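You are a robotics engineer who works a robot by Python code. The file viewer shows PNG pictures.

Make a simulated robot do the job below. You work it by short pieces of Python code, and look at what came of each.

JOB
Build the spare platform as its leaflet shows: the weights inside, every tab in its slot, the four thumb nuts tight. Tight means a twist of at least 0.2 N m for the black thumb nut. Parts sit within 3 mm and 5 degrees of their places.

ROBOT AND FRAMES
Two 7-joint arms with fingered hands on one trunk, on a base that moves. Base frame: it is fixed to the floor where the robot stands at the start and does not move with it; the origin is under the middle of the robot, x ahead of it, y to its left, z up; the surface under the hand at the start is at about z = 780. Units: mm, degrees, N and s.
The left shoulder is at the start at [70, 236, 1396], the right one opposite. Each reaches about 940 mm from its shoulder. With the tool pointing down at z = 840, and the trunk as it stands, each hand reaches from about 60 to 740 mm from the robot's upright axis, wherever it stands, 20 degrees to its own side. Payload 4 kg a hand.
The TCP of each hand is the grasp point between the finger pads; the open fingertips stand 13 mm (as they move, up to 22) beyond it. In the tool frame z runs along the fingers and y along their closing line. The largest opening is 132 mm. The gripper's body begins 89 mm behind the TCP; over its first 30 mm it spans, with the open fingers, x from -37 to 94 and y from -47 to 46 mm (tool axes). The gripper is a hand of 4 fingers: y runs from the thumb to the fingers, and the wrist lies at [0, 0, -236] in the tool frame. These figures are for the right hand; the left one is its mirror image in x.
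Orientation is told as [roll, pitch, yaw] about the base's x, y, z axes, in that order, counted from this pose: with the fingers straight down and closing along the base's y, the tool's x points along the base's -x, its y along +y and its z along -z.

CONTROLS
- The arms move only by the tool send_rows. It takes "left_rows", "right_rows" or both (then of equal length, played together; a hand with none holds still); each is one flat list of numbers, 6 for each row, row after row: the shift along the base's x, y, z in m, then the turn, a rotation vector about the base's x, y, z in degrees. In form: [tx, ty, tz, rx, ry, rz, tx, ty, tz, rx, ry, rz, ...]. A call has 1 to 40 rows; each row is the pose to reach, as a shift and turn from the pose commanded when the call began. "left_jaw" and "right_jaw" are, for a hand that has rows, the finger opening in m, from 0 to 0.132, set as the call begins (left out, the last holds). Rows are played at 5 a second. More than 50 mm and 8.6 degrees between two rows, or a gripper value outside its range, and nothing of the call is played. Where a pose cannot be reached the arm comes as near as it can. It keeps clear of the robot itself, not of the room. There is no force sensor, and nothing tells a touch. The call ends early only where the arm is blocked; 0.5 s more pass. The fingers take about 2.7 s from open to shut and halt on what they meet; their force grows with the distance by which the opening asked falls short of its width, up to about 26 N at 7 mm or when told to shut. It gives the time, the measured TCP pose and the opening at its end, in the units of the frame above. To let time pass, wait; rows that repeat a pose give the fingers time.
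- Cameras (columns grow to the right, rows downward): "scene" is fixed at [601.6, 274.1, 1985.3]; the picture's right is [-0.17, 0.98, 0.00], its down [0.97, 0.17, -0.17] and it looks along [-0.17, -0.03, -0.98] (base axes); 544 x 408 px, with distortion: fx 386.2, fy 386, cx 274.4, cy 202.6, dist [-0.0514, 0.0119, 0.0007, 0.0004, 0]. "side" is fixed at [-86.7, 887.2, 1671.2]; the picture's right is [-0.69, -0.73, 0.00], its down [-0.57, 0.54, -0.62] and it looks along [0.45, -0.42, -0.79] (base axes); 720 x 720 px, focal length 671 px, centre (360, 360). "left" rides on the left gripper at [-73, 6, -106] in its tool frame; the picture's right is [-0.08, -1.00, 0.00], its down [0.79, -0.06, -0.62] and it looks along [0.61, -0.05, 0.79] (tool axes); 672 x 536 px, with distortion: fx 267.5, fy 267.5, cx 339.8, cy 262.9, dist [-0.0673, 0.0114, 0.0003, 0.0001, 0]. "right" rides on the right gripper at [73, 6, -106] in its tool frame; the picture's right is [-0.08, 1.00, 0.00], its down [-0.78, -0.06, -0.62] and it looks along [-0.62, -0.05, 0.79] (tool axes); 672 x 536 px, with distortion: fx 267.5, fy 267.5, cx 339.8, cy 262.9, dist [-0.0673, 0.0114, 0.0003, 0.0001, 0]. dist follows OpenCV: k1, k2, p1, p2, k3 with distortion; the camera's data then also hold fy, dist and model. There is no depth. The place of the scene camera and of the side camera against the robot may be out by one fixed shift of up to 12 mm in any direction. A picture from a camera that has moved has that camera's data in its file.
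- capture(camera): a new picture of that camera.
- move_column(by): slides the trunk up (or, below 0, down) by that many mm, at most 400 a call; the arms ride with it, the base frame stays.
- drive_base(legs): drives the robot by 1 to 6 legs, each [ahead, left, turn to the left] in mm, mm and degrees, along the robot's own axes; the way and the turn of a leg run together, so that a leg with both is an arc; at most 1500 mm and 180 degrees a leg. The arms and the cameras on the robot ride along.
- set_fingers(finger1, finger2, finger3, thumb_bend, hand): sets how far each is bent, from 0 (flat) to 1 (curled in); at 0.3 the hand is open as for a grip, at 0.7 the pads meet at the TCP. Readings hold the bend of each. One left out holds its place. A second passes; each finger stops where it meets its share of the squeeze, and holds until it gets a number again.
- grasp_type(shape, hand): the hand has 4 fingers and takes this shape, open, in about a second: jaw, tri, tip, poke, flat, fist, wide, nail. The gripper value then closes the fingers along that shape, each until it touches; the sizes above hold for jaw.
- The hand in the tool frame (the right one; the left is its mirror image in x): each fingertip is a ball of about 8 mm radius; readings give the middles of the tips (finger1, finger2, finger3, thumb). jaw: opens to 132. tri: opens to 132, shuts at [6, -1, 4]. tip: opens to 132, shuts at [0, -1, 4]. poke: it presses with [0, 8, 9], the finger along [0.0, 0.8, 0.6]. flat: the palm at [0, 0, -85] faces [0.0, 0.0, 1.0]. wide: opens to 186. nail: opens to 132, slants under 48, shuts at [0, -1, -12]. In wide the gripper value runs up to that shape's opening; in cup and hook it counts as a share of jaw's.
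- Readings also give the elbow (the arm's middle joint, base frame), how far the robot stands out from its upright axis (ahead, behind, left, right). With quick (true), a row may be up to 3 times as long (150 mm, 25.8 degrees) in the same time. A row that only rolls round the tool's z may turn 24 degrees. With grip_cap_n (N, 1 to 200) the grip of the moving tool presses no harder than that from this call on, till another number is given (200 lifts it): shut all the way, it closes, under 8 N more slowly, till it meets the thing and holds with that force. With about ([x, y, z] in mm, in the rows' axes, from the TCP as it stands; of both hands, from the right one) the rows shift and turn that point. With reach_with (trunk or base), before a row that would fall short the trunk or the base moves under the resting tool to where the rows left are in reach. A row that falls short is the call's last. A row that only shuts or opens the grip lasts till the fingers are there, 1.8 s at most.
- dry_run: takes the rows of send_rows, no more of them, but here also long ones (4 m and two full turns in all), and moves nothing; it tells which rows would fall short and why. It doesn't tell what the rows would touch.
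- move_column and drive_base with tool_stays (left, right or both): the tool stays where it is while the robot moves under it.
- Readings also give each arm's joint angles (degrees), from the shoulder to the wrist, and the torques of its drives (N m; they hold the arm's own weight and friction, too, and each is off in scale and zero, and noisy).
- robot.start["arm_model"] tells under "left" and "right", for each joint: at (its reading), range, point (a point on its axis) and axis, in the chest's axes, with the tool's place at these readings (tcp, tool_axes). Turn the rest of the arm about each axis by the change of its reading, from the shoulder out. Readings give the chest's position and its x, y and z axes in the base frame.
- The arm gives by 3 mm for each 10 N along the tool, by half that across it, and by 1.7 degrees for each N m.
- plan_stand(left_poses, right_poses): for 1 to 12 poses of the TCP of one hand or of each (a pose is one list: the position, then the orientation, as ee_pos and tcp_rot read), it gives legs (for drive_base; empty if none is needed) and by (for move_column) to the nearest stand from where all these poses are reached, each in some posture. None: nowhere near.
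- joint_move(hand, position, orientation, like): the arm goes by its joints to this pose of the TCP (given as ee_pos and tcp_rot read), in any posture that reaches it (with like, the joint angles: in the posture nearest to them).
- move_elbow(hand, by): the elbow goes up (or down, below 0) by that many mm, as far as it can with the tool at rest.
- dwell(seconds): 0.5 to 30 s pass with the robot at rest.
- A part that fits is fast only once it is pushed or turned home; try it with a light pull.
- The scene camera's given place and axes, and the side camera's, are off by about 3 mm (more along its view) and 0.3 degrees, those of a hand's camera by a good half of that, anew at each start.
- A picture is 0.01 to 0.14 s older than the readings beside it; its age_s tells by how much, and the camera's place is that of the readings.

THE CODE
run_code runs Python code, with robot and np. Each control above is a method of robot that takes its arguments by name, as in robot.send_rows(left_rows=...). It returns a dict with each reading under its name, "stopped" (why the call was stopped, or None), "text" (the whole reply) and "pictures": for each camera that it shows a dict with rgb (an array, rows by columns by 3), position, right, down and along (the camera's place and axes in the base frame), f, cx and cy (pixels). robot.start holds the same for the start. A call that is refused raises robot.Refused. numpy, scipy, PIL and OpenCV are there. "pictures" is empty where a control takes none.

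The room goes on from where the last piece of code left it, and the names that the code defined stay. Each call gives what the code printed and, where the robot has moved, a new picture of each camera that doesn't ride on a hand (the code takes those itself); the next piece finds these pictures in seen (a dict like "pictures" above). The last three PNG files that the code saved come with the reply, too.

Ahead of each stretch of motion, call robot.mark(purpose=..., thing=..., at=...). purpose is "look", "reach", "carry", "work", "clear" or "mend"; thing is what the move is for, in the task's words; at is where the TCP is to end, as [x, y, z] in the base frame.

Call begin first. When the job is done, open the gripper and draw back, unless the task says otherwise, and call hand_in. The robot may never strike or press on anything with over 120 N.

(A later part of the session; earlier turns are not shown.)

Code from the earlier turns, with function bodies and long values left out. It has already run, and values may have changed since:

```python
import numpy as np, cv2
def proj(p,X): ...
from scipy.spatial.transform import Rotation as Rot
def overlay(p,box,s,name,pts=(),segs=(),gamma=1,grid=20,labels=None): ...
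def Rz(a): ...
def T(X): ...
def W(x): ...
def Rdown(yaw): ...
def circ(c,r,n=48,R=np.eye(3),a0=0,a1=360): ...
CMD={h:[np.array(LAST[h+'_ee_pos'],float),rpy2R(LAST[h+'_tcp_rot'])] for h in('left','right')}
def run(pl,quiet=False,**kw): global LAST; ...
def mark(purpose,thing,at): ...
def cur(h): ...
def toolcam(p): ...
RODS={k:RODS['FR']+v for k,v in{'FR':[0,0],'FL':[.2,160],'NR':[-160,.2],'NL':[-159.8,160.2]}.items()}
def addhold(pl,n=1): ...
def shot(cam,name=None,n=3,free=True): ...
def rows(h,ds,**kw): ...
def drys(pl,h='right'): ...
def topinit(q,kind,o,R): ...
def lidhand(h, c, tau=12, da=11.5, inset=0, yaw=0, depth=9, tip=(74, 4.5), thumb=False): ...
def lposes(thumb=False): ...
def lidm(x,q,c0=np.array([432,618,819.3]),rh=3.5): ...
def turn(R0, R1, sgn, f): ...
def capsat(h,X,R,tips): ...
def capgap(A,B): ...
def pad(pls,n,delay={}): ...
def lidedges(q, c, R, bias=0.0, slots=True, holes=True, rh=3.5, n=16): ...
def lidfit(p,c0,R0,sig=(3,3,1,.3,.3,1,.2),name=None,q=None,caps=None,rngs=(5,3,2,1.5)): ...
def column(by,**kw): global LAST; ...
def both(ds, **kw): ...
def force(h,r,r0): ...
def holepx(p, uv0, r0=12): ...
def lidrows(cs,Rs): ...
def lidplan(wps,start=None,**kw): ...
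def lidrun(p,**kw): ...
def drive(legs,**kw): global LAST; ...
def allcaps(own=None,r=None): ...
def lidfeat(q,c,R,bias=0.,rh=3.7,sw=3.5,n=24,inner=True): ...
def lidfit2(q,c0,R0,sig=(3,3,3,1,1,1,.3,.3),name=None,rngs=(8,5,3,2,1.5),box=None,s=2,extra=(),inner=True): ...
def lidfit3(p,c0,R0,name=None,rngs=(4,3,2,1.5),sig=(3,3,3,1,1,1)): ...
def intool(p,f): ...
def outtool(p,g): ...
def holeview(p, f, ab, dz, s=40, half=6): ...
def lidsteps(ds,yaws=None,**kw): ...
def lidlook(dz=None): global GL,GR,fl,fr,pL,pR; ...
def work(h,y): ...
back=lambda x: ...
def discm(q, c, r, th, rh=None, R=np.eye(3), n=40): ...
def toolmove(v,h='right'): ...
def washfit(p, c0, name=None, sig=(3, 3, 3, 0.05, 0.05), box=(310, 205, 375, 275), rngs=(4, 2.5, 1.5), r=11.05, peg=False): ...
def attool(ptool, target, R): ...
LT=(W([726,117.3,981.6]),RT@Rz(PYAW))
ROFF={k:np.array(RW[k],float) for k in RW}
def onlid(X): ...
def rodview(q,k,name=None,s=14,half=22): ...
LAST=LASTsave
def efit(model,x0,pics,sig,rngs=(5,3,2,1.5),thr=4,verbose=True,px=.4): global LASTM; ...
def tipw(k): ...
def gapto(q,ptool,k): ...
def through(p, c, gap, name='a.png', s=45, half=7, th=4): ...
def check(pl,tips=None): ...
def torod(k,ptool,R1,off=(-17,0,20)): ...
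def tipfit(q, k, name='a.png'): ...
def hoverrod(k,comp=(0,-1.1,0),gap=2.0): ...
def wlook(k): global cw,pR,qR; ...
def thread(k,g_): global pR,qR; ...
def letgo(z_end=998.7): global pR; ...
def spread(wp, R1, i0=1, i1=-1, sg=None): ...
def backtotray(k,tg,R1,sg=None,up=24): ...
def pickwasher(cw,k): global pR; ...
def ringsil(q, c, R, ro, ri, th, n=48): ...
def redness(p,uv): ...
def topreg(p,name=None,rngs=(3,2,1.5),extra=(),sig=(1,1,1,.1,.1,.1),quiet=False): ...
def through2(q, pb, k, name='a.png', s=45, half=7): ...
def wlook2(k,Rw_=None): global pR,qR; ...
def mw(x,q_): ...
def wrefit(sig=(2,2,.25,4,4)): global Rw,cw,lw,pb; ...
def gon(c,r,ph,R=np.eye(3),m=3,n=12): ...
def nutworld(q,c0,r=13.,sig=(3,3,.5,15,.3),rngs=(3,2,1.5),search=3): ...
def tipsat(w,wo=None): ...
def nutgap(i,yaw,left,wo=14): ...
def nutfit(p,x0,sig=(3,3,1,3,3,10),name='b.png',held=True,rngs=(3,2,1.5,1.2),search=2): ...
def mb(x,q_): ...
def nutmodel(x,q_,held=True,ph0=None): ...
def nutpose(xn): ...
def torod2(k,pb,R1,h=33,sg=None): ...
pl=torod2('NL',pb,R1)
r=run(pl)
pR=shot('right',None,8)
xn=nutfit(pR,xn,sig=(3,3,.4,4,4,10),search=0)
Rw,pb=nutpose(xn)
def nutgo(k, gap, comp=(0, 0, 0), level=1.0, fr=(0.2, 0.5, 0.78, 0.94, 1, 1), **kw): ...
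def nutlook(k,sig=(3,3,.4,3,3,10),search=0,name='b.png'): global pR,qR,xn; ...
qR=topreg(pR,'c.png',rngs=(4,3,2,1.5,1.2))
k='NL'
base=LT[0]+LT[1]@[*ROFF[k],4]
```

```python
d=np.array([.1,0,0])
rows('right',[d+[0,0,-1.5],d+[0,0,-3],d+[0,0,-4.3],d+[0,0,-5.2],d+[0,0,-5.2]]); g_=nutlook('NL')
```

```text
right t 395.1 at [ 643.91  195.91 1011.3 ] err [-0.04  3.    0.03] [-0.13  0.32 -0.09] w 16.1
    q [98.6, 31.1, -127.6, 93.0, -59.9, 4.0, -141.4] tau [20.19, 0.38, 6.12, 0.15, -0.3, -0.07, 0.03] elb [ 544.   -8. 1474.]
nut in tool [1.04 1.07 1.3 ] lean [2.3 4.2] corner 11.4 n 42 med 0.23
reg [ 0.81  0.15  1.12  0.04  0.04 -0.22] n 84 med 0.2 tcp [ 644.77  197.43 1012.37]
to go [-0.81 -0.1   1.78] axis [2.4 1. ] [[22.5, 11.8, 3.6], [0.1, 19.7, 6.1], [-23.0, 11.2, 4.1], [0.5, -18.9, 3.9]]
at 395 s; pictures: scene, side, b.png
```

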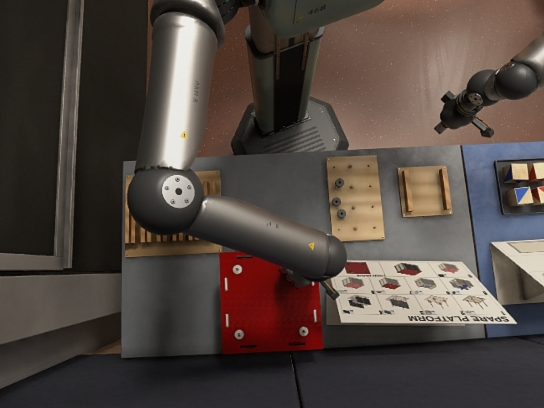

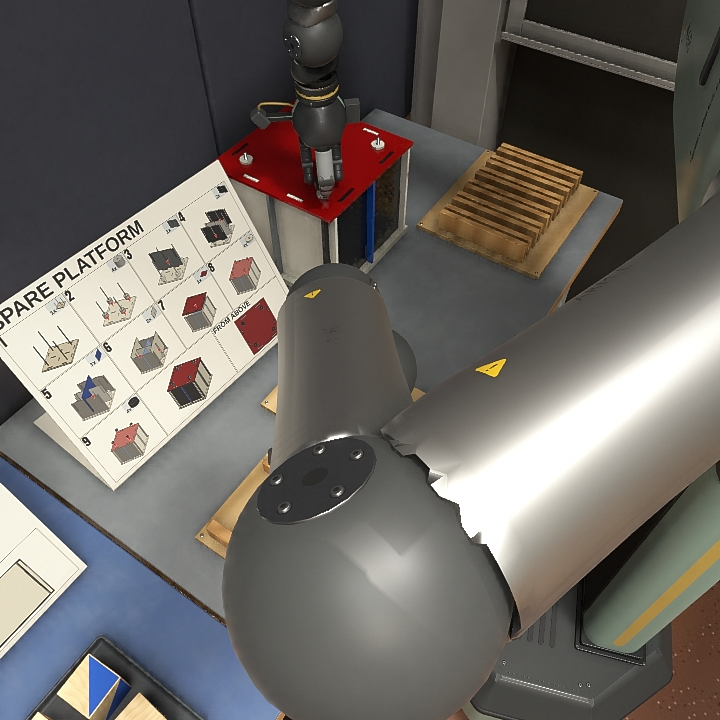

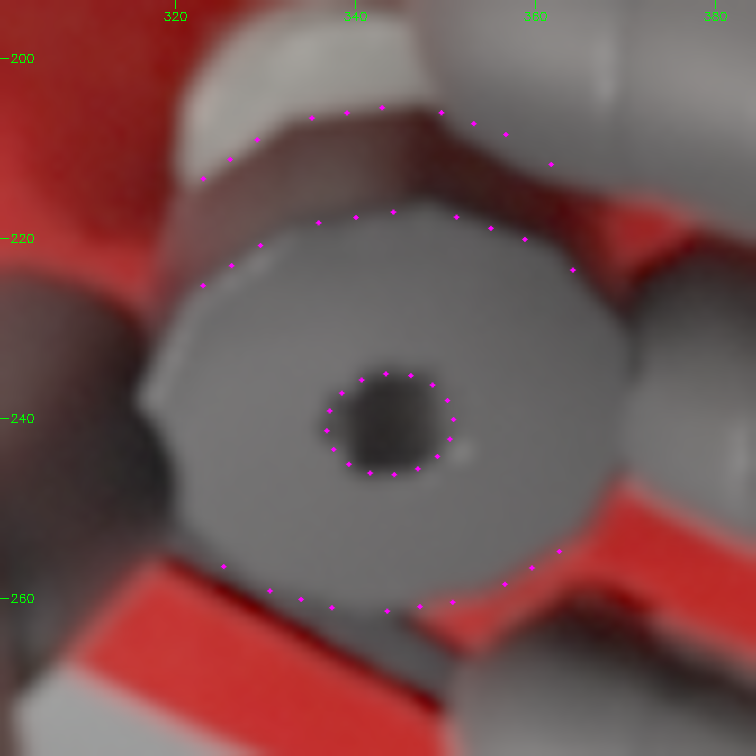

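```python
print(cur('right'),LAST['time'])
d=np.array([.25,.2,0])
rows('right',[d+[0,0,-1.2],d+[0,0,-2.5],d+[0,0,-2.5]]); g_=nutlook('NL')
```

```text
[ 643.95  192.91 1011.27] 395.1
right t 395.8 at [ 643.35  195.73 1007.2 ] err [-0.85  2.62 -1.57] [-0.07  0.24 -0.09] w 16.1
    q [98.3, 30.9, -127.6, 92.8, -59.6, 3.8, -141.5] tau [20.31, 1.18, 5.74, -0.18, -0.63, 0.05, 0.02] elb [ 544.   -6. 1478.]
nut in tool [1.22 1.03 1.25] lean [1.2 4.9] corner 11.4 n 42 med 0.18
reg [ 1.45 -0.39  1.38  0.03  0.08 -0.29] n 85 med 0.18 tcp [ 644.71  197.61 1009.13]
to go [-1.17 -0.37  4.97] axis [3.7 0.6] [[22.5, 11.8, 3.6], [0.1, 19.7, 6.1], [-23.0, 11.2, 4.1], [0.5, -18.9, 3.9]]
at 396 s; pictures: scene, side, b.png
```

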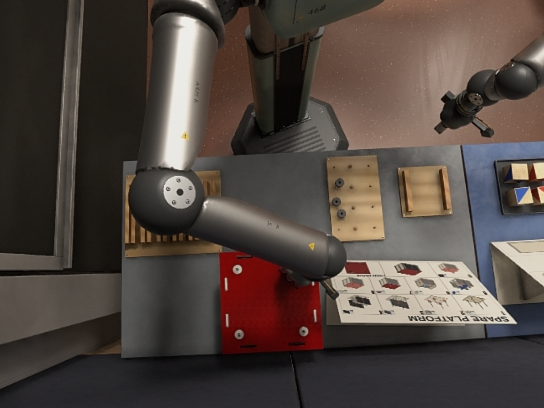

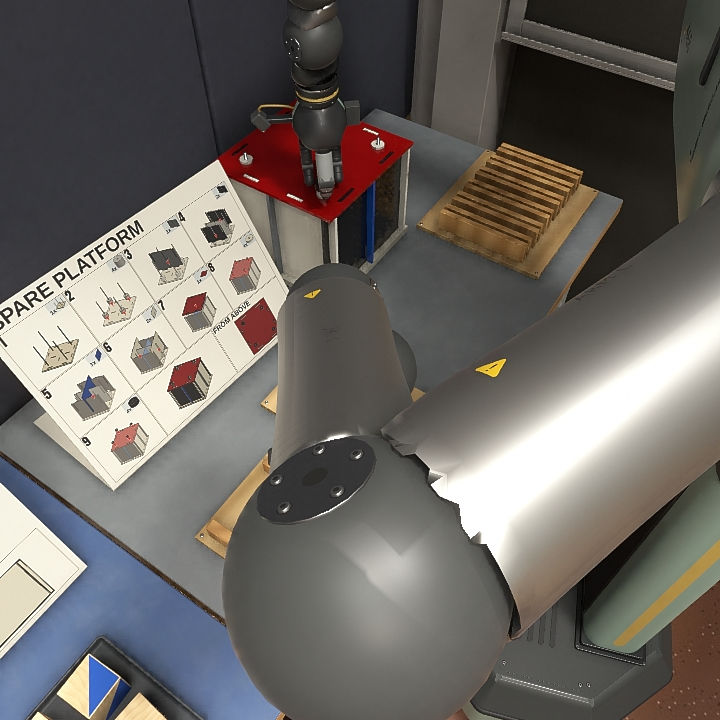

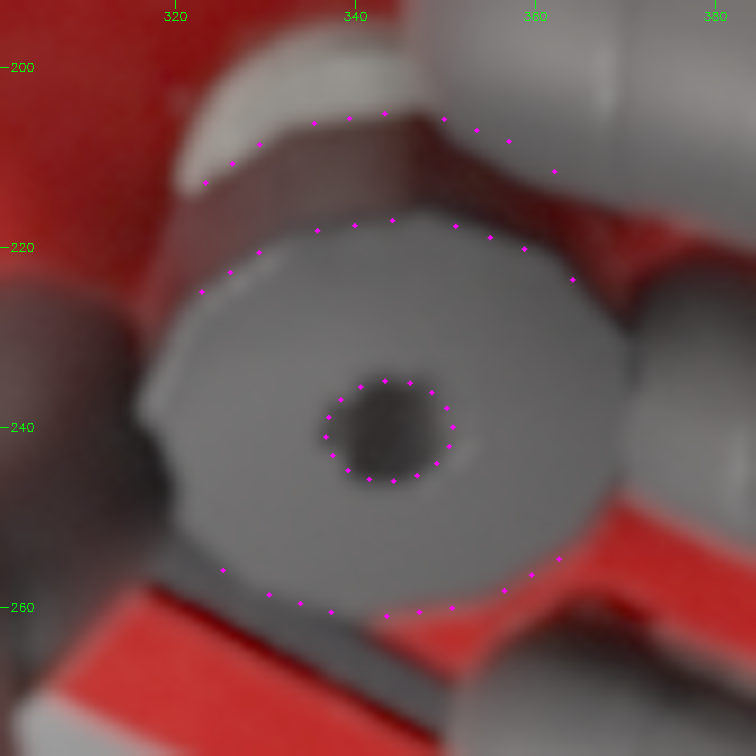

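```python
d=np.array([.4,.3,0])
rows('right',[d+[0,0,-1.2],d+[0,0,-2.5],d+[0,0,-3.5],d+[0,0,-3.5]]); g_=nutlook('NL')
```

```text
right t 396.7 at [ 644.67  196.56 1006.  ] err [0.07 3.15 0.73] [-0.07  0.24 -0.09] w 16.2
    q [98.0, 30.9, -127.7, 92.5, -59.4, 3.7, -141.6] tau [19.32, 2.08, 5.43, 0.5, -0.8, 0.01, -0.01] elb [ 547.   -7. 1474.]
nut in tool [1.32 1.01 1.17] lean [1.8 3.5] corner 11.0 n 41 med 0.22
reg [-0.99  0.35  0.52 -0.13 -0.02  0.04] n 87 med 0.16 tcp [ 644.06  197.49 1006.39]
to go [-0.26 -0.22  7.65] axis [2.4 0.1] [[22.5, 11.8, 3.6], [0.1, 19.7, 6.1], [-23.0, 11.2, 4.1], [0.5, -18.9, 3.9]]
at 397 s; pictures: scene, side, b.png
```

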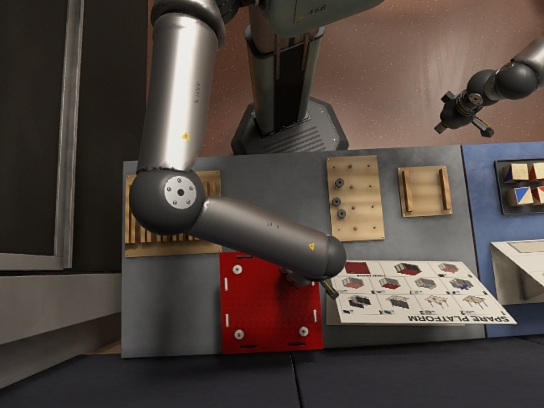

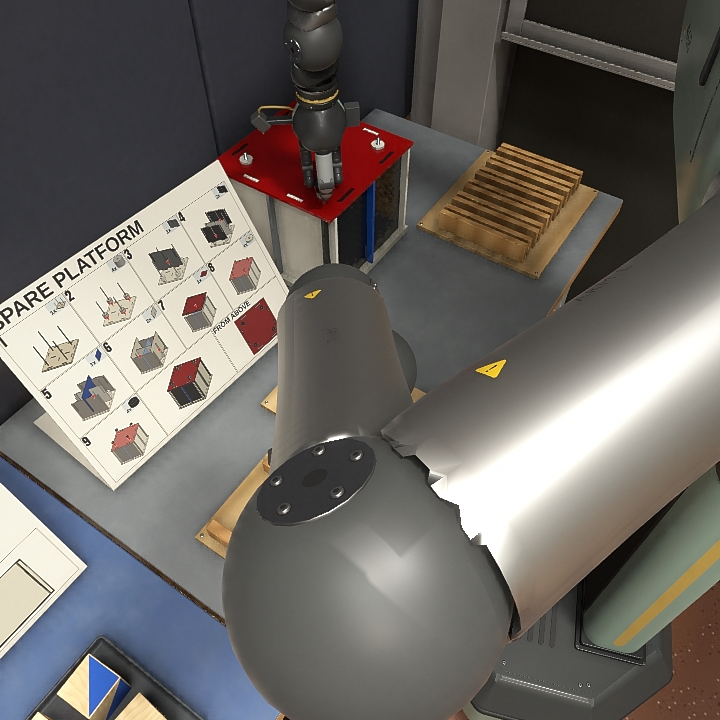

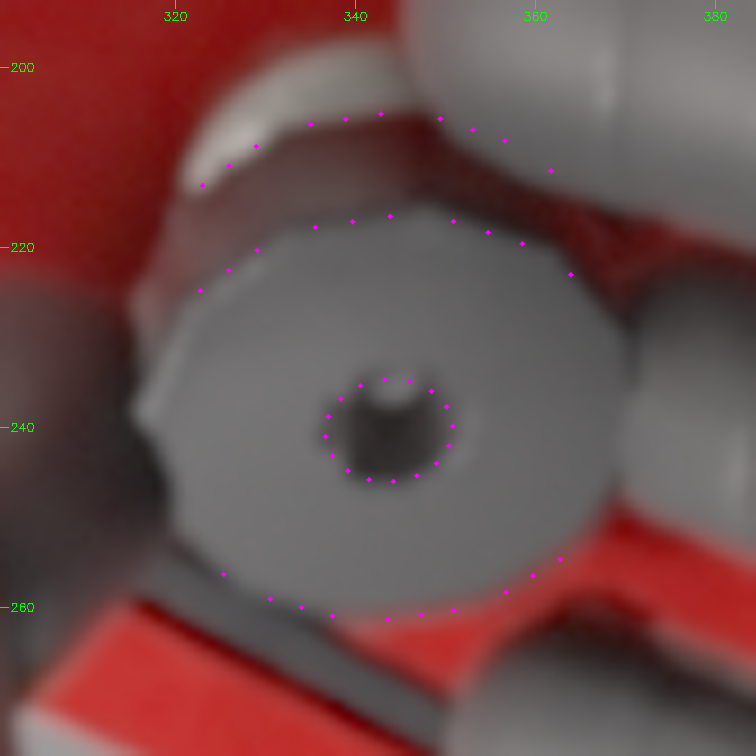

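```python
rows('right',[[0,0,-1.2],[0,0,-2.5],[0,0,-2.5]]); g_=nutlook('NL')
```

```text
right t 397.4 at [ 642.77  196.79 1005.  ] err [-1.83  3.38  2.23] [-0.07  0.24 -0.09] w 15.6
    q [97.8, 30.7, -127.7, 92.0, -59.3, 3.8, -141.8] tau [18.13, 1.0, 5.31, -0.27, -0.29, -0.28, -0.05] elb [ 547.   -8. 1472.]
nut in tool [0.64 0.85 1.07] lean [3.  2.9] corner 10.9 n 45 med 0.23
reg [ 1.1  -0.43  1.11 -0.05  0.04 -0.25] n 87 med 0.18 tcp [ 644.9   197.88 1005.93]
to go [-0.15 -0.39  8.01] axis [1.1 0.6] [[23.4, 10.6, 4.4], [0.1, 19.7, 6.1], [-23.0, 11.2, 4.1], [0.5, -18.9, 3.9]]
at 397 s; pictures: scene, side, b.png
```

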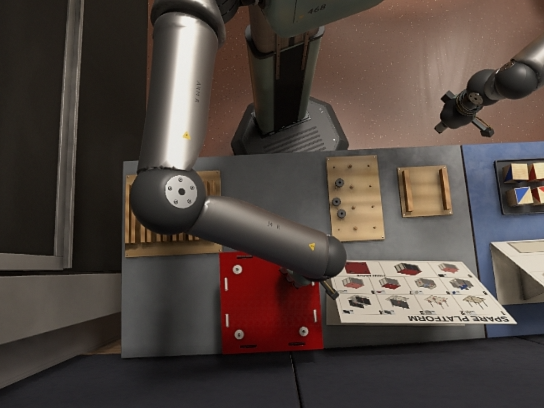

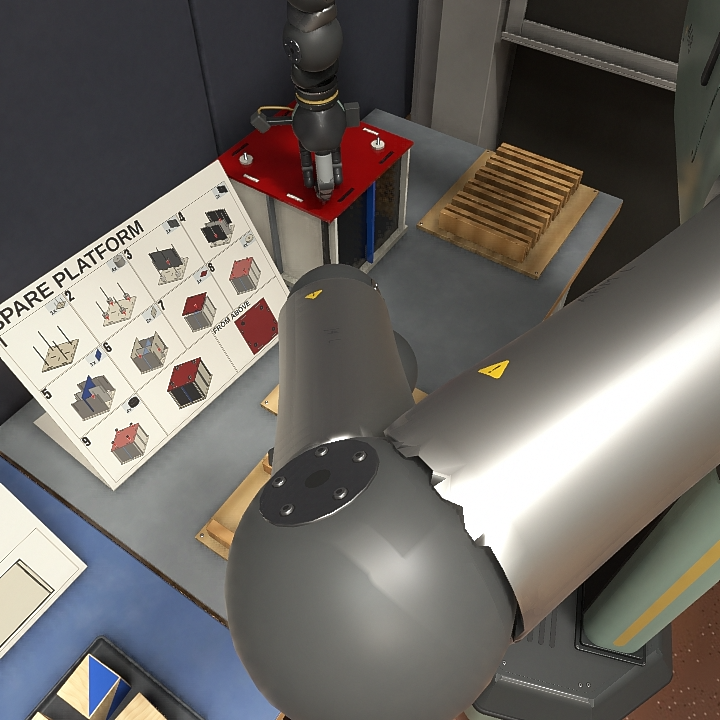

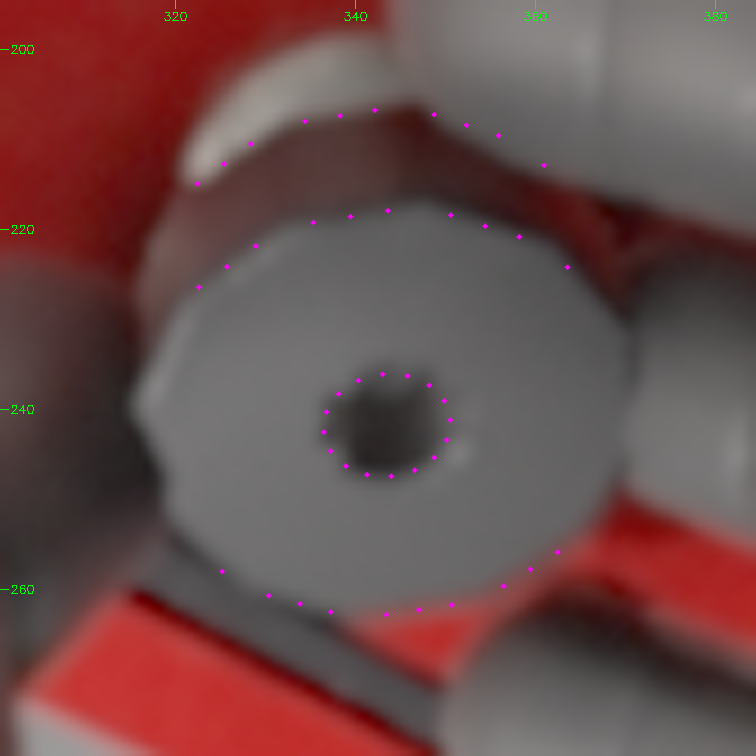

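```python
def yawof(R): y=T(R[:,1]); return np.degrees(np.arctan2(y[1],y[0]))-90
def spinplan(ang,pn,dz=0.,dxy=(0,0),step=22,pn1=None,tail=1,ease=True):
    # turn by ang (clockwise from above > 0) about the upright through the tool point pn; the hand comes upright first
    X0,R0=CMD['right']; c=X0+R0@np.asarray(pn,float); y0=yawof(R0); w=Rot.from_matrix(R0@Rdown(y0).T).as_rotvec(); lean=np.degrees(np.linalg.norm(w))
    nl=0 if lean<.02 else max(2,int(np.ceil(lean/2))); A=abs(ang); pre=[7.5]*nl
    if sum(pre)>A: pre=[A/nl]*nl
    rest=A-sum(pre); st=[]
    if rest>0:
        n=1
        while True:
            wt=np.minimum(np.minimum((np.arange(n)+1+(nl>0))/2.,(n-np.arange(n))/2.),1) if ease else np.ones(n)
            if rest*wt.max()/wt.sum()<=step: break
            n+=1
        st=list(rest*wt/wt.sum())
    a=np.cumsum(pre+st); X=[];Rr=[]
    for i,t in enumerate(a):
        f=t/A; g=1 if nl==0 else min(1,(i+1)/nl)
        R=Rz(-np.sign(ang)*t)@Rot.from_rotvec(w*(1-g)).as_matrix()@Rdown(y0); p=np.asarray(pn,float) if pn1 is None else (1-f)*np.asarray(pn,float)+f*np.asarray(pn1,float)
        X.append(c+W([dxy[0]*f,dxy[1]*f,0])+[0,0,dz*f]-R@p); Rr.append(R)
    pl={'right':(np.array(X),np.array(Rr))}
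    return addhold(pl,tail) if tail else pl
print(np.round(W([0,0,0]),2),yawof(CMD['right'][1]))
Rw,pb=nutpose(xn); pn=xn[:3]+Rw@[0,0,3.5]
mark('work','black thumb nut',np.r_[RODS['NL'],1001])
pl=spinplan(120,pn); print(len(pl['right'][0])); r=run(pl); g_=nutlook('NL',search=1)
```

```text
[0. 0. 0.] -137.9362147747238
9
right t 399.7 at [ 646.09  199.21 1006.1 ] err [-0.13  5.08  3.3 ] [ 0.02 -0.1  -0.16] w 15.5
    q [84.1, 38.3, -105.9, 89.3, -70.0, -4.6, -31.4] tau [16.91, 3.39, 5.31, 2.67, -1.02, 0.38, 0.09] elb [ 536.  -48. 1418.]
nut in tool [0.26 0.15 0.88] lean [0.8 0.6] corner 9.1 n 46 med 0.19
reg [-0.3  -0.87 -0.94 -0.07  0.15 -0.15] n 67 med 0.21 tcp [ 646.14  198.44 1004.39]
to go [-0.17 -0.69  9.39] axis [ 0.8 -0.4] [[23.2, 10.3, 4.3], [-0.5, 18.7, 4.4], [-23.4, 9.5, 3.5], [0.5, -18.9, 3.9]]
at 400 s; pictures: scene, side, b.png
```

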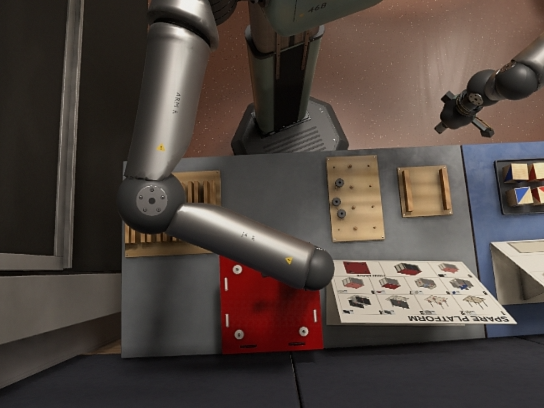

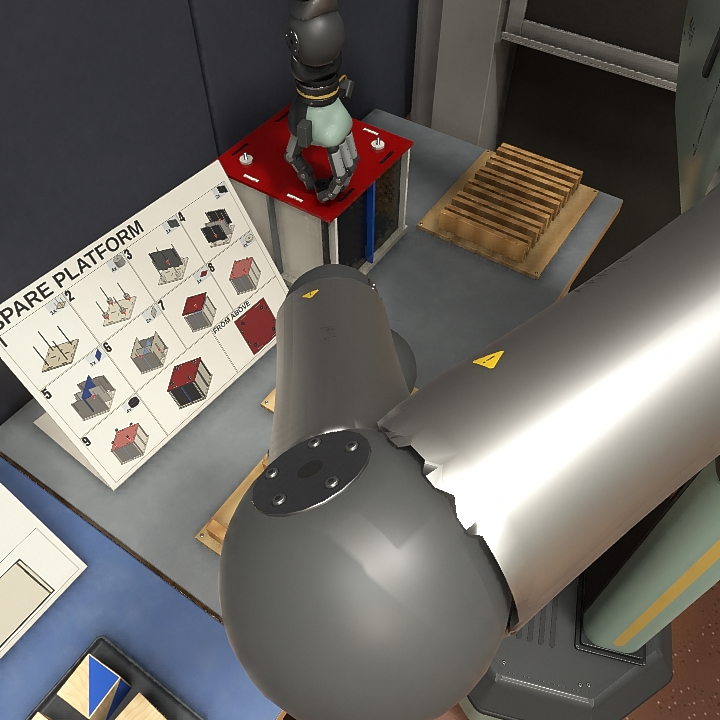

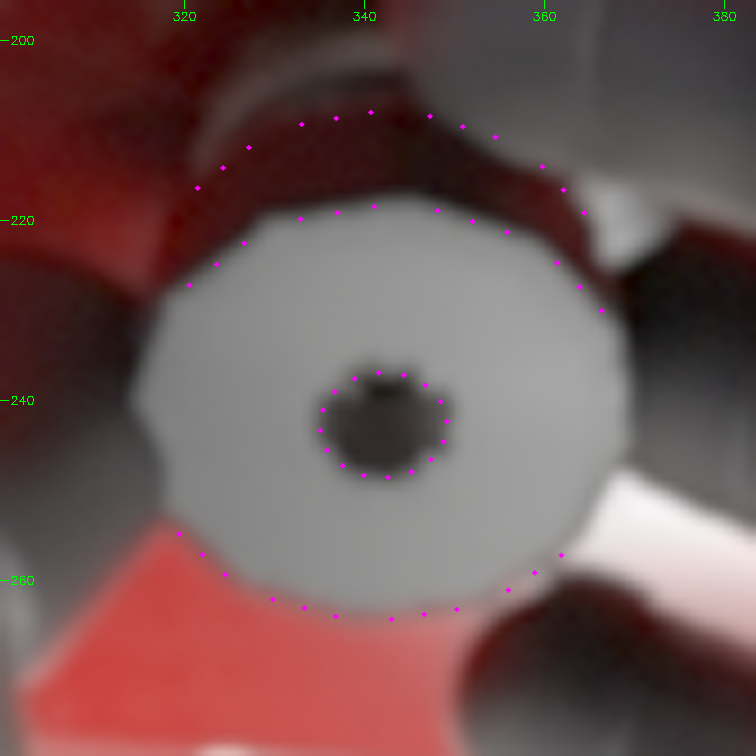

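```python
pn=np.array([.3,.2,4.4])
pl=spinplan(180,pn,dz=1.3,dxy=(.3,1.0)); print(len(pl['right'][0]),drys(pl)); r=run(pl); g_=nutlook('NL',search=1)
```

```text
11 every row is in reach
right t 402.1 at [ 644.89  195.28 1003.8 ] err [-1.37  0.82 -0.3 ] [-0.53  0.09 -0.56] w 16.2
    q [80.0, 38.8, -98.8, 88.1, -75.0, -7.4, 147.1] tau [19.11, 1.21, 7.67, 2.94, 0.98, 0.01, 0.04] elb [ 531.  -50. 1396.]
nut in tool [0.34 0.18 0.79] lean [-1.1 -0.3] corner 8.4 n 45 med 0.18
reg [ 0.8  -0.51  0.24  0.14  0.04 -0.09] n 180 med 0.27 tcp [ 645.98  196.67 1003.99]
to go [-0.26  0.44  9.7 ] axis [ 1.  -0.4] [[23.3, 10.9, 4.6], [0.8, 19.5, 6.0], [-23.3, 10.7, 3.8], [0.5, -18.9, 3.9]]
at 402 s; pictures: scene, side, b.png
```

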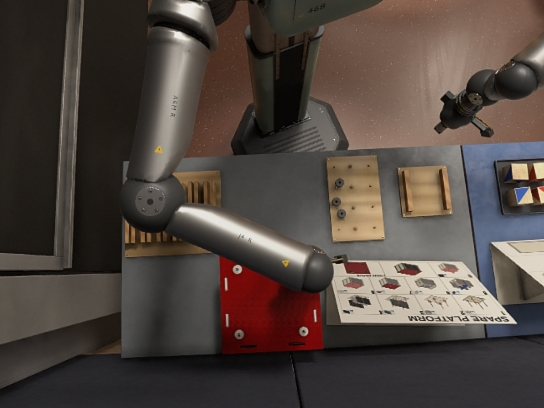

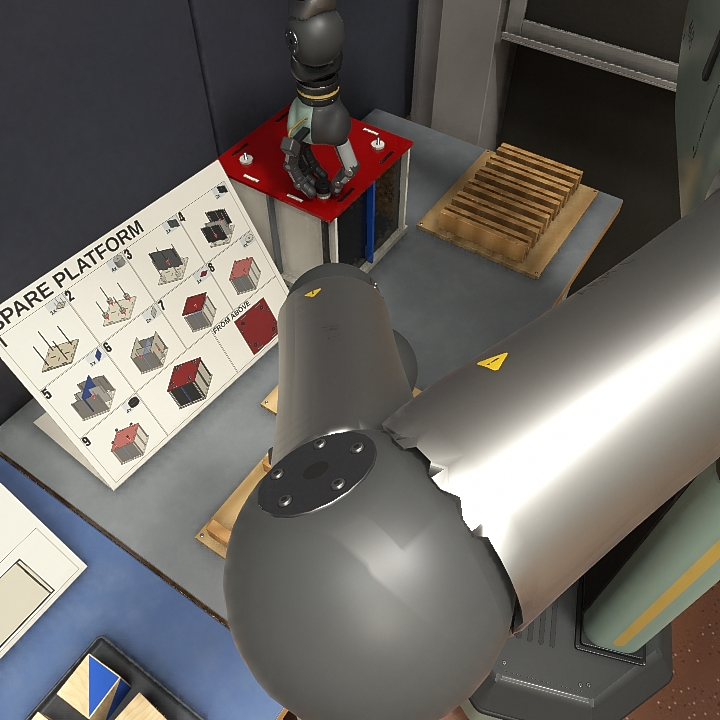

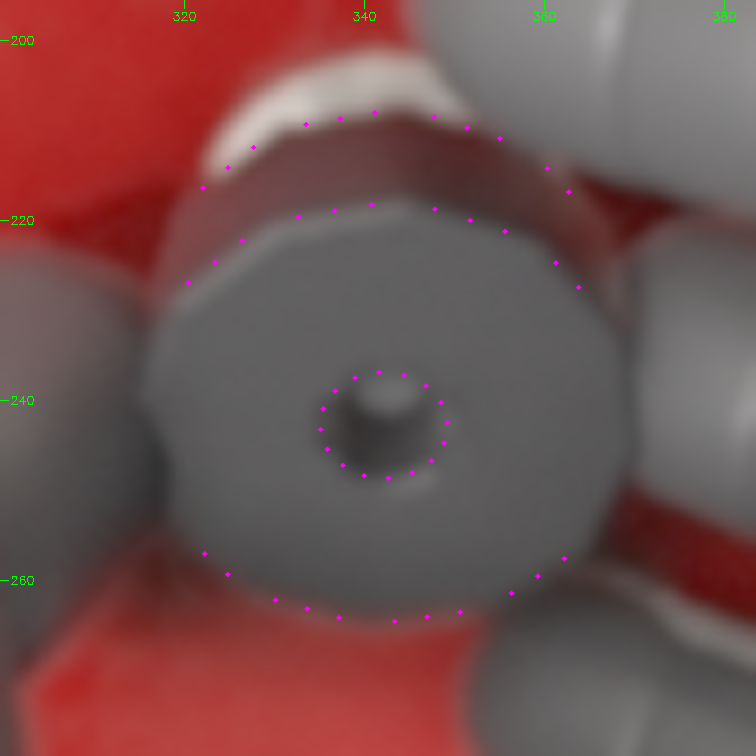

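```python
AX={'NL':np.array([646.4,193.7])}; PN=np.array([1.0,.3,4.4])
def arc(k,y1,z1,hold0=2,step=22,tail=1,y0=None,pn=None,settle=2):
    # from the present yaw to y1 about the rod's axis; the hand moves onto that axis in the first rows
    pn=PN if pn is None else pn; X0,R0=CMD['right']; y0=YW if y0 is None else y0; A=y1-y0; z0=X0[2]; n=1
    while True:
        wt=np.minimum(np.minimum((np.arange(n)+1)/2.,(n-np.arange(n))/2.),1)
        if abs(A)*wt.max()/wt.sum()<=step: break
        n+=1
    f=np.r_[np.zeros(hold0),np.cumsum(wt)/wt.sum(),np.ones(tail)]; at=lambda y,z:W(np.r_[AX[k],z])-(Rdown(y)@pn)*[1,1,0]
    e0=X0-at(y0,z0); X=[at(y0+A*g,z0+(z1-z0)*g)+e0*max(0,1-(i+1)/settle) for i,g in enumerate(f)]
    return {'right':(np.array(X),np.array([Rdown(y0+A*g) for g in f]))}
def back(k,y1,z1):
    global YW
    r=run(arc(k,y1,z1,hold0=2,tail=0),right_jaw=0.035); YW=y1; return r
def stroke(k,y1,z1,hold0=3,cap=15,jaw=0.014,**kw):
    global YW
    r=run(arc(k,y1,z1,hold0=hold0,**kw),right_jaw=jaw,grip_cap_n=cap); YW=y1; return r
YW=yawof(CMD['right'][1]); print(YW,cur('right'))
back('NL',228.5,1003.6); xn[5]=15; g_=nutlook('NL',search=2,name='a.png',sig=(3,3,.8,1,1,10))
```

```text
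-77.93621477472378 [ 646.26  194.46 1004.1 ]
right t 407.0 at [ 645.77  197.34 1001.6 ] err [ 0.25  4.19 -2.  ] [-0.3   0.27 -0.1 ] w 35.1
    q [99.0, 32.4, -130.0, 92.6, -54.8, 6.2, -149.3] tau [21.0, 0.94, 6.88, -0.12, 0.09, 0.07, 0.05] elb [ 544.  -18. 1478.]
nut in tool [-0.49 -0.1  -0.81] lean [-1.8 -0.2] corner 7.6 n 51 med 0.31
reg [-0.02 -0.44  0.72 -0.16  0.   -0.12] n 112 med 0.21 tcp [ 646.    197.76 1002.74]
to go [0.23 0.33 9.33] axis [ 0.9 -1.7] [[23.4, 24.8, 5.2], [0.1, 27.1, 5.3], [-22.9, 25.0, 4.4], [0.0, -29.0, 3.7]]
at 407 s; pictures: scene, side, a.png
```

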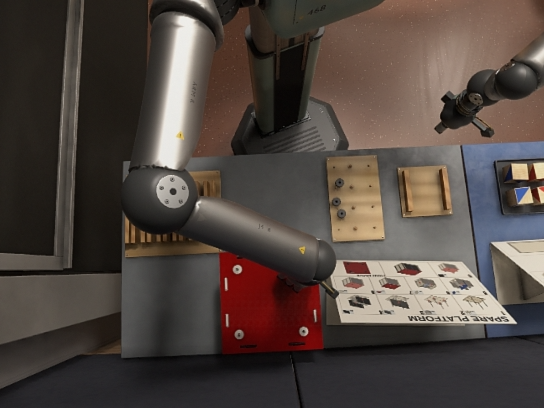

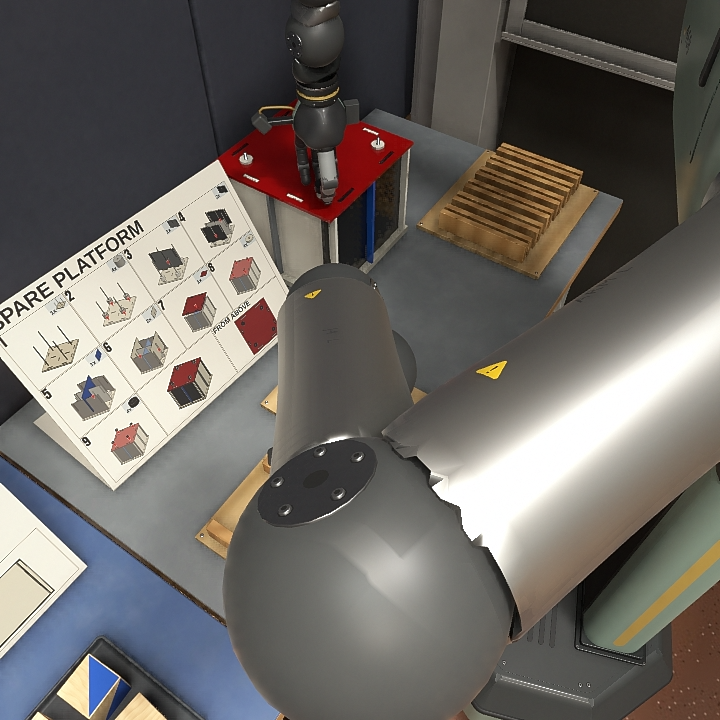

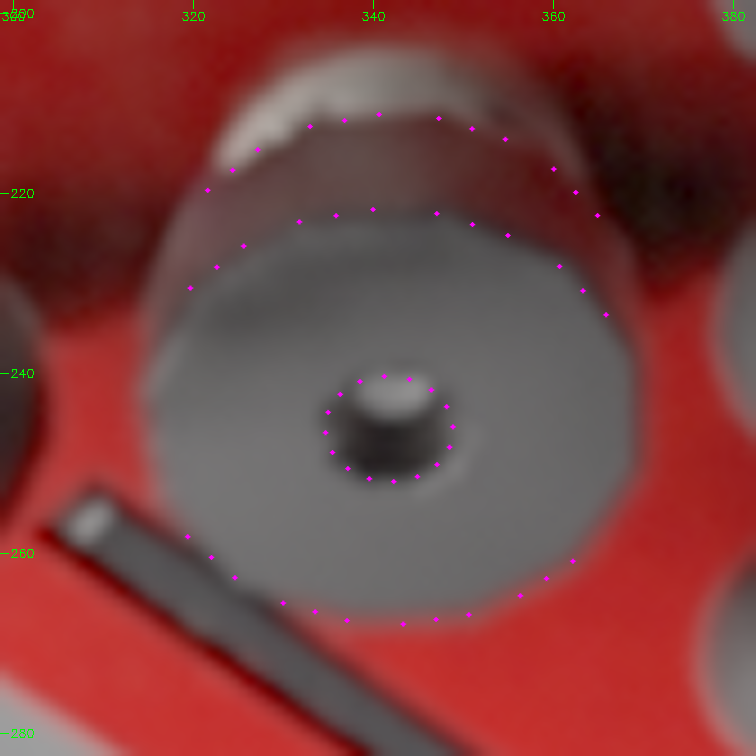

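```python
def tipdepth(name='a.png',ts=(0,1,2,3,4)):
    # the nut's hole, enlarged; ticks: far rim of the rod's end face if it were t mm under the nut's top
    q=toolcam(pR); ax=qR['Rt'].T@[0,0,-1.]; u=proj(q,xn[:3])[0].astype(int); P=[xn[:3]+t*ax-[2.05,0,0]+[0,s,0] for t in ts for s in(-5,5)]
    overlay(pR,(u[0]-15,u[1]-14,u[0]+15,u[1]+12),24,name,pts=proj(q,np.vstack([P,circ(xn[:3],3.35,16)[0]])),labels=[t for t in ts for s in(0,1)]+['']*16,gamma=.6,grid=5)
stroke('NL',-89.5,1002.2); g_=nutlook('NL',search=2,sig=(3,3,.8,1,1,10)); tipdepth()
```

```text
right t 411.9 at [ 644.28  196.65 1001.7 ] err [-1.83  3.95 -0.5 ] [-0.2  0.2 -0.7] w 17.2
    q [79.2, 38.9, -98.3, 87.8, -74.7, -7.7, 158.3] tau [20.72, 3.49, 8.06, 1.99, 0.37, -0.47, 0.0] elb [ 530.  -49. 1396.]
nut in tool [-0.47  1.   -0.87] lean [-1.7 -0. ] corner 14.6 n 44 med 0.13
reg [ 0.22  0.08  0.3   0.03  0.1  -0.08] n 182 med 0.2 tcp [ 644.93  197.64 1001.63]
to go [-0.19  0.26 10.4 ] axis [ 1.3 -0.3] [[22.8, 10.5, 3.4], [0.2, 20.5, 5.9], [-23.1, 9.8, 2.6], [-0.3, -18.2, 2.5]]
at 412 s; pictures: scene, side, b.png, a.png
```

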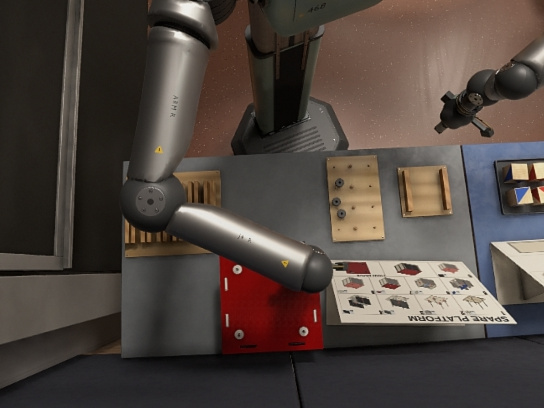

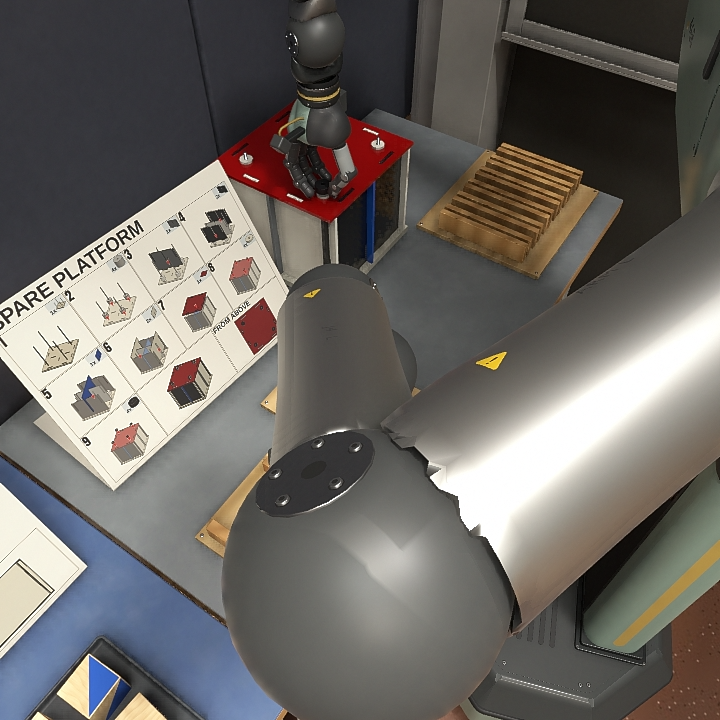

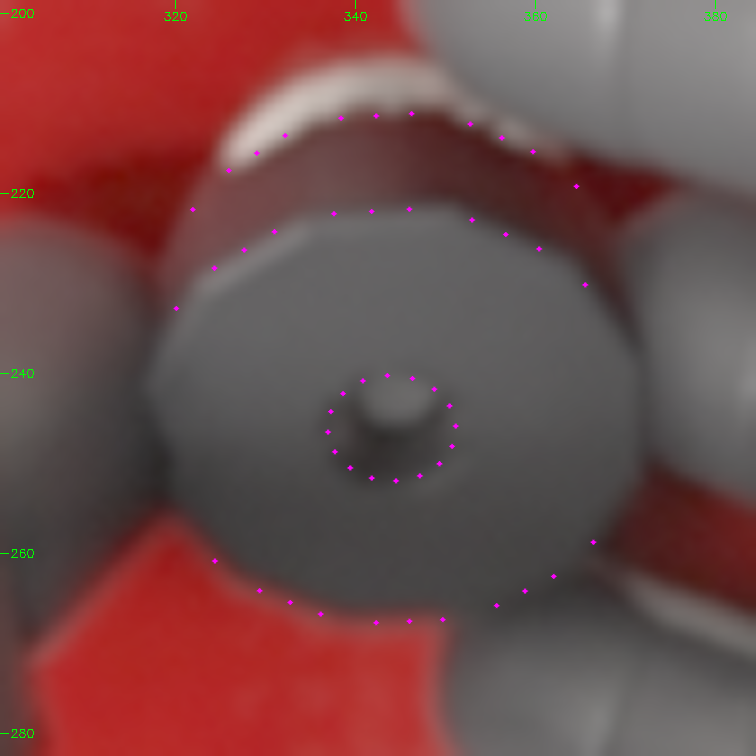

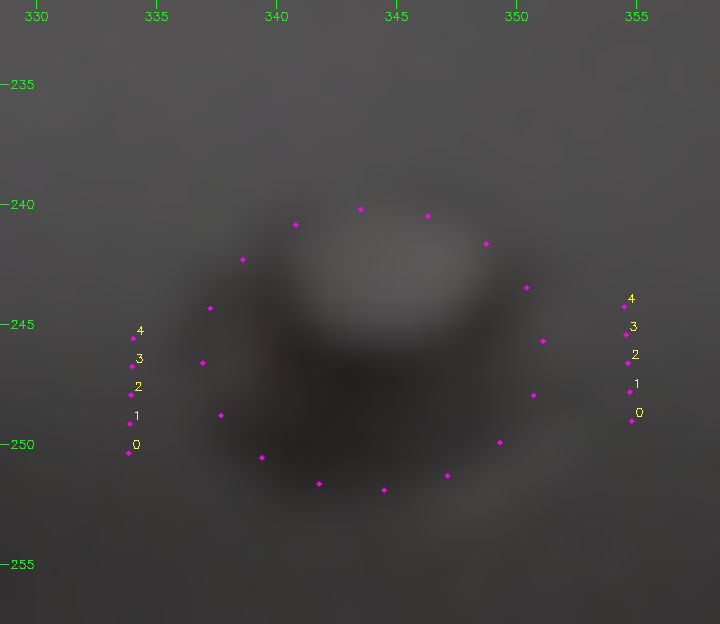

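```python
def back(k,y1,z1):
    global YW
    r=run(arc(k,y1,z1,hold0=3,tail=0,step=23.5),right_jaw=0.035,quiet=True); YW=y1; return r
PN=np.array([.7,.7,4.4])
for z,nm in((1001.4,'c.png'),(1000.6,'a.png')):
    back('NL',233,cur('right')[2]+.6); stroke('NL',-89.5,z,step=23.5,tail=0); g_=nutlook('NL',search=2,sig=(3,3,.8,1,1,10)); tipdepth(nm)
    if LAST['stopped'] or LAST['right_joint torques'][6]>.2: break
```

```text
right t 421.7 at [ 644.97  197.   1001.  ] err [-0.73  4.01 -0.4 ] [-0.4  0.2 -0.5] w 16.7
    q [79.9, 39.0, -97.8, 88.5, -75.9, -7.6, 158.8] tau [19.44, 2.17, 7.54, 2.08, 0.77, -0.3, 0.03] elb [ 532.  -52. 1394.]
nut in tool [-0.08  1.21 -0.77] lean [-1.9  0.4] corner 6.4 n 48 med 0.16
reg [-0.35 -0.23  0.9   0.09 -0.   -0.03] n 176 med 0.2 tcp [ 644.68  197.5  1001.13]
to go [-0.25 -0.06 10.99] axis [1.7 0.1] [[22.6, 10.2, 4.6], [-0.7, 20.0, 6.7], [-22.5, 11.4, 4.2], [-0.1, -17.8, 3.3]]
right t 431.6 at [ 643.58  196.29 1000.  ] err [-2.12  3.3  -0.6 ] [-0.2  0.1 -0.4] w 17.5
    q [80.3, 39.2, -98.7, 89.0, -75.1, -7.4, 159.0] tau [19.18, 3.91, 7.21, 1.4, 0.14, -0.4, 0.05] elb [ 532.  -55. 1391.]
nut in tool [-0.18  1.73 -0.86] lean [-1.5  0.2] corner 24.7 n 40 med 0.22
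reg [ 0.2   0.31  0.23  0.03 -0.05 -0.06] n 175 med 0.21 tcp [ 644.26  197.49 1000.15]
to go [-0.3   0.04 11.89] axis [1.5 0.1] [[23.2, 8.1, 1.2], [-0.3, 20.2, 6.1], [-23.2, 7.8, 1.7], [-0.3, -17.1, 2.8]]
at 432 s; pictures: scene, side, c.png, b.png, a.png
```

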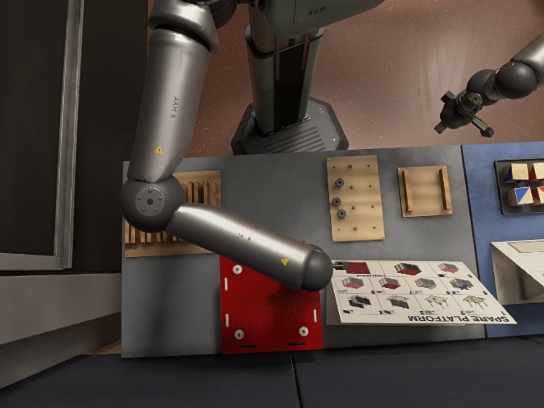

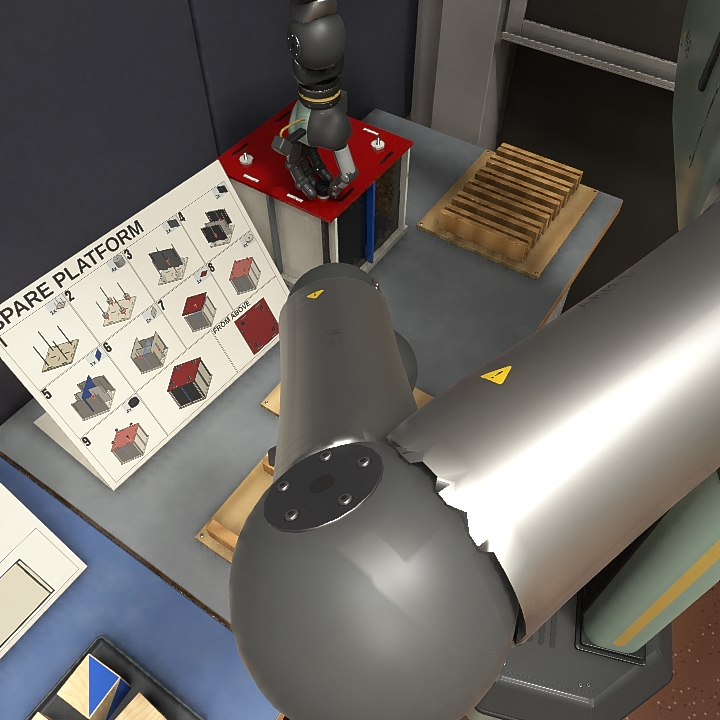

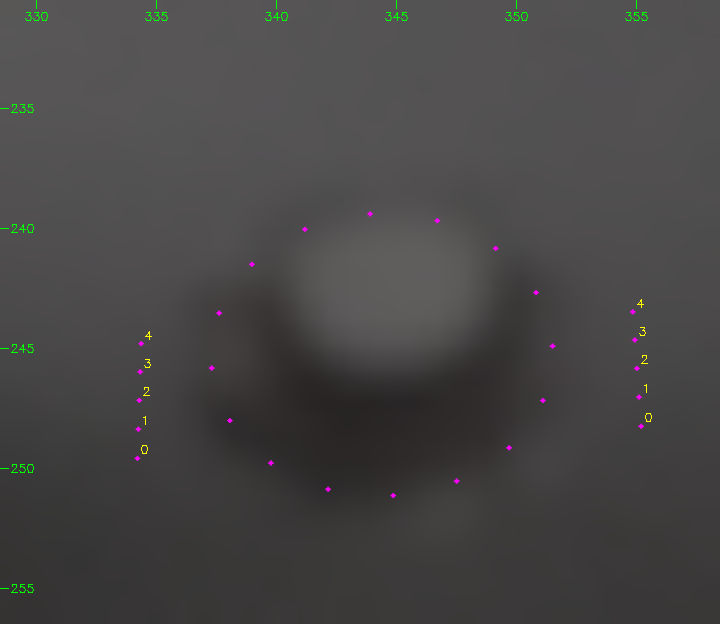

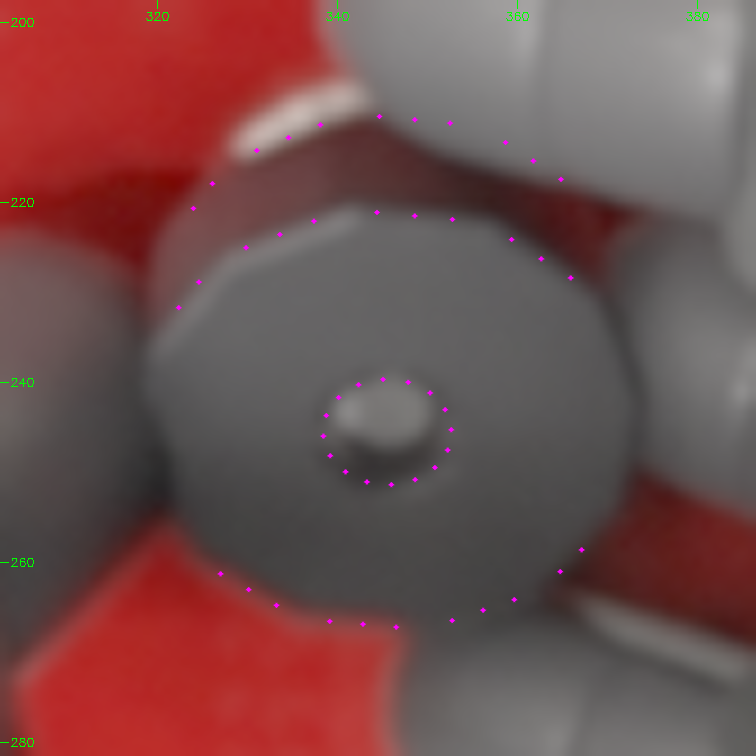

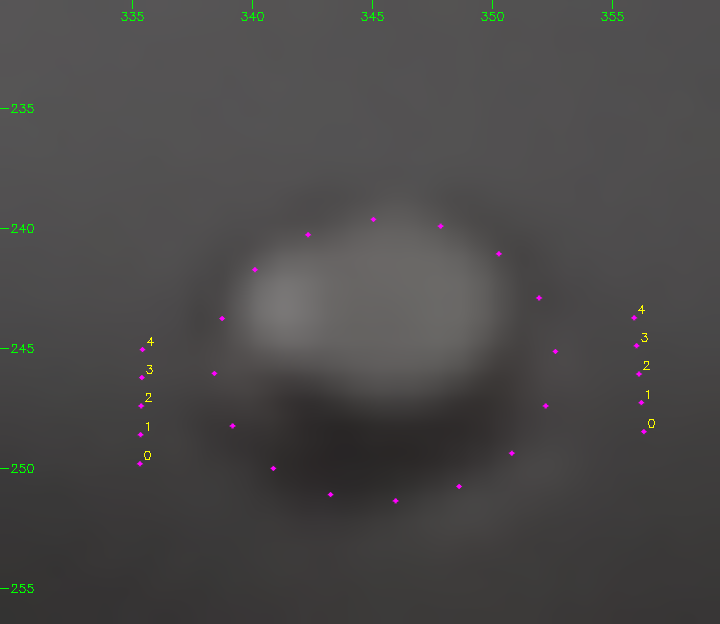

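```python
back('NL',233,1001.2); stroke('NL',-89.5,1000.3,step=23.5,tail=0); g_=nutlook('NL',search=2,sig=(3,3,.8,1,1,10)); tipdepth('a.png')
```

```text
right t 441.4 at [643.07 191.79 999.5 ] err [-2.63 -1.2  -0.8 ] [-0.4  0.2  0.2] w 16.8
    q [81.4, 39.4, -100.5, 89.4, -74.3, -6.5, 158.8] tau [21.05, -0.82, 9.91, 1.9, 3.25, -0.29, 0.13] elb [ 536.  -55. 1397.]
nut in tool [ 1.16 -0.85 -1.04] lean [-1.8  0.1] corner 28.7 n 20 med 0.37
reg [-0.06 -0.61  0.21  0.07  0.03 -0.19] n 171 med 0.19 tcp [643.26 192.65 998.94]
to go [ 3.25  3.61 12.92] axis [ 1.7 -0.2] [[22.7, 9.0, 2.5], [0.8, 20.2, 6.5], [-22.7, 9.7, 2.6], [-0.1, -15.1, 2.9]]
at 441 s; pictures: scene, side, b.png, a.png
```

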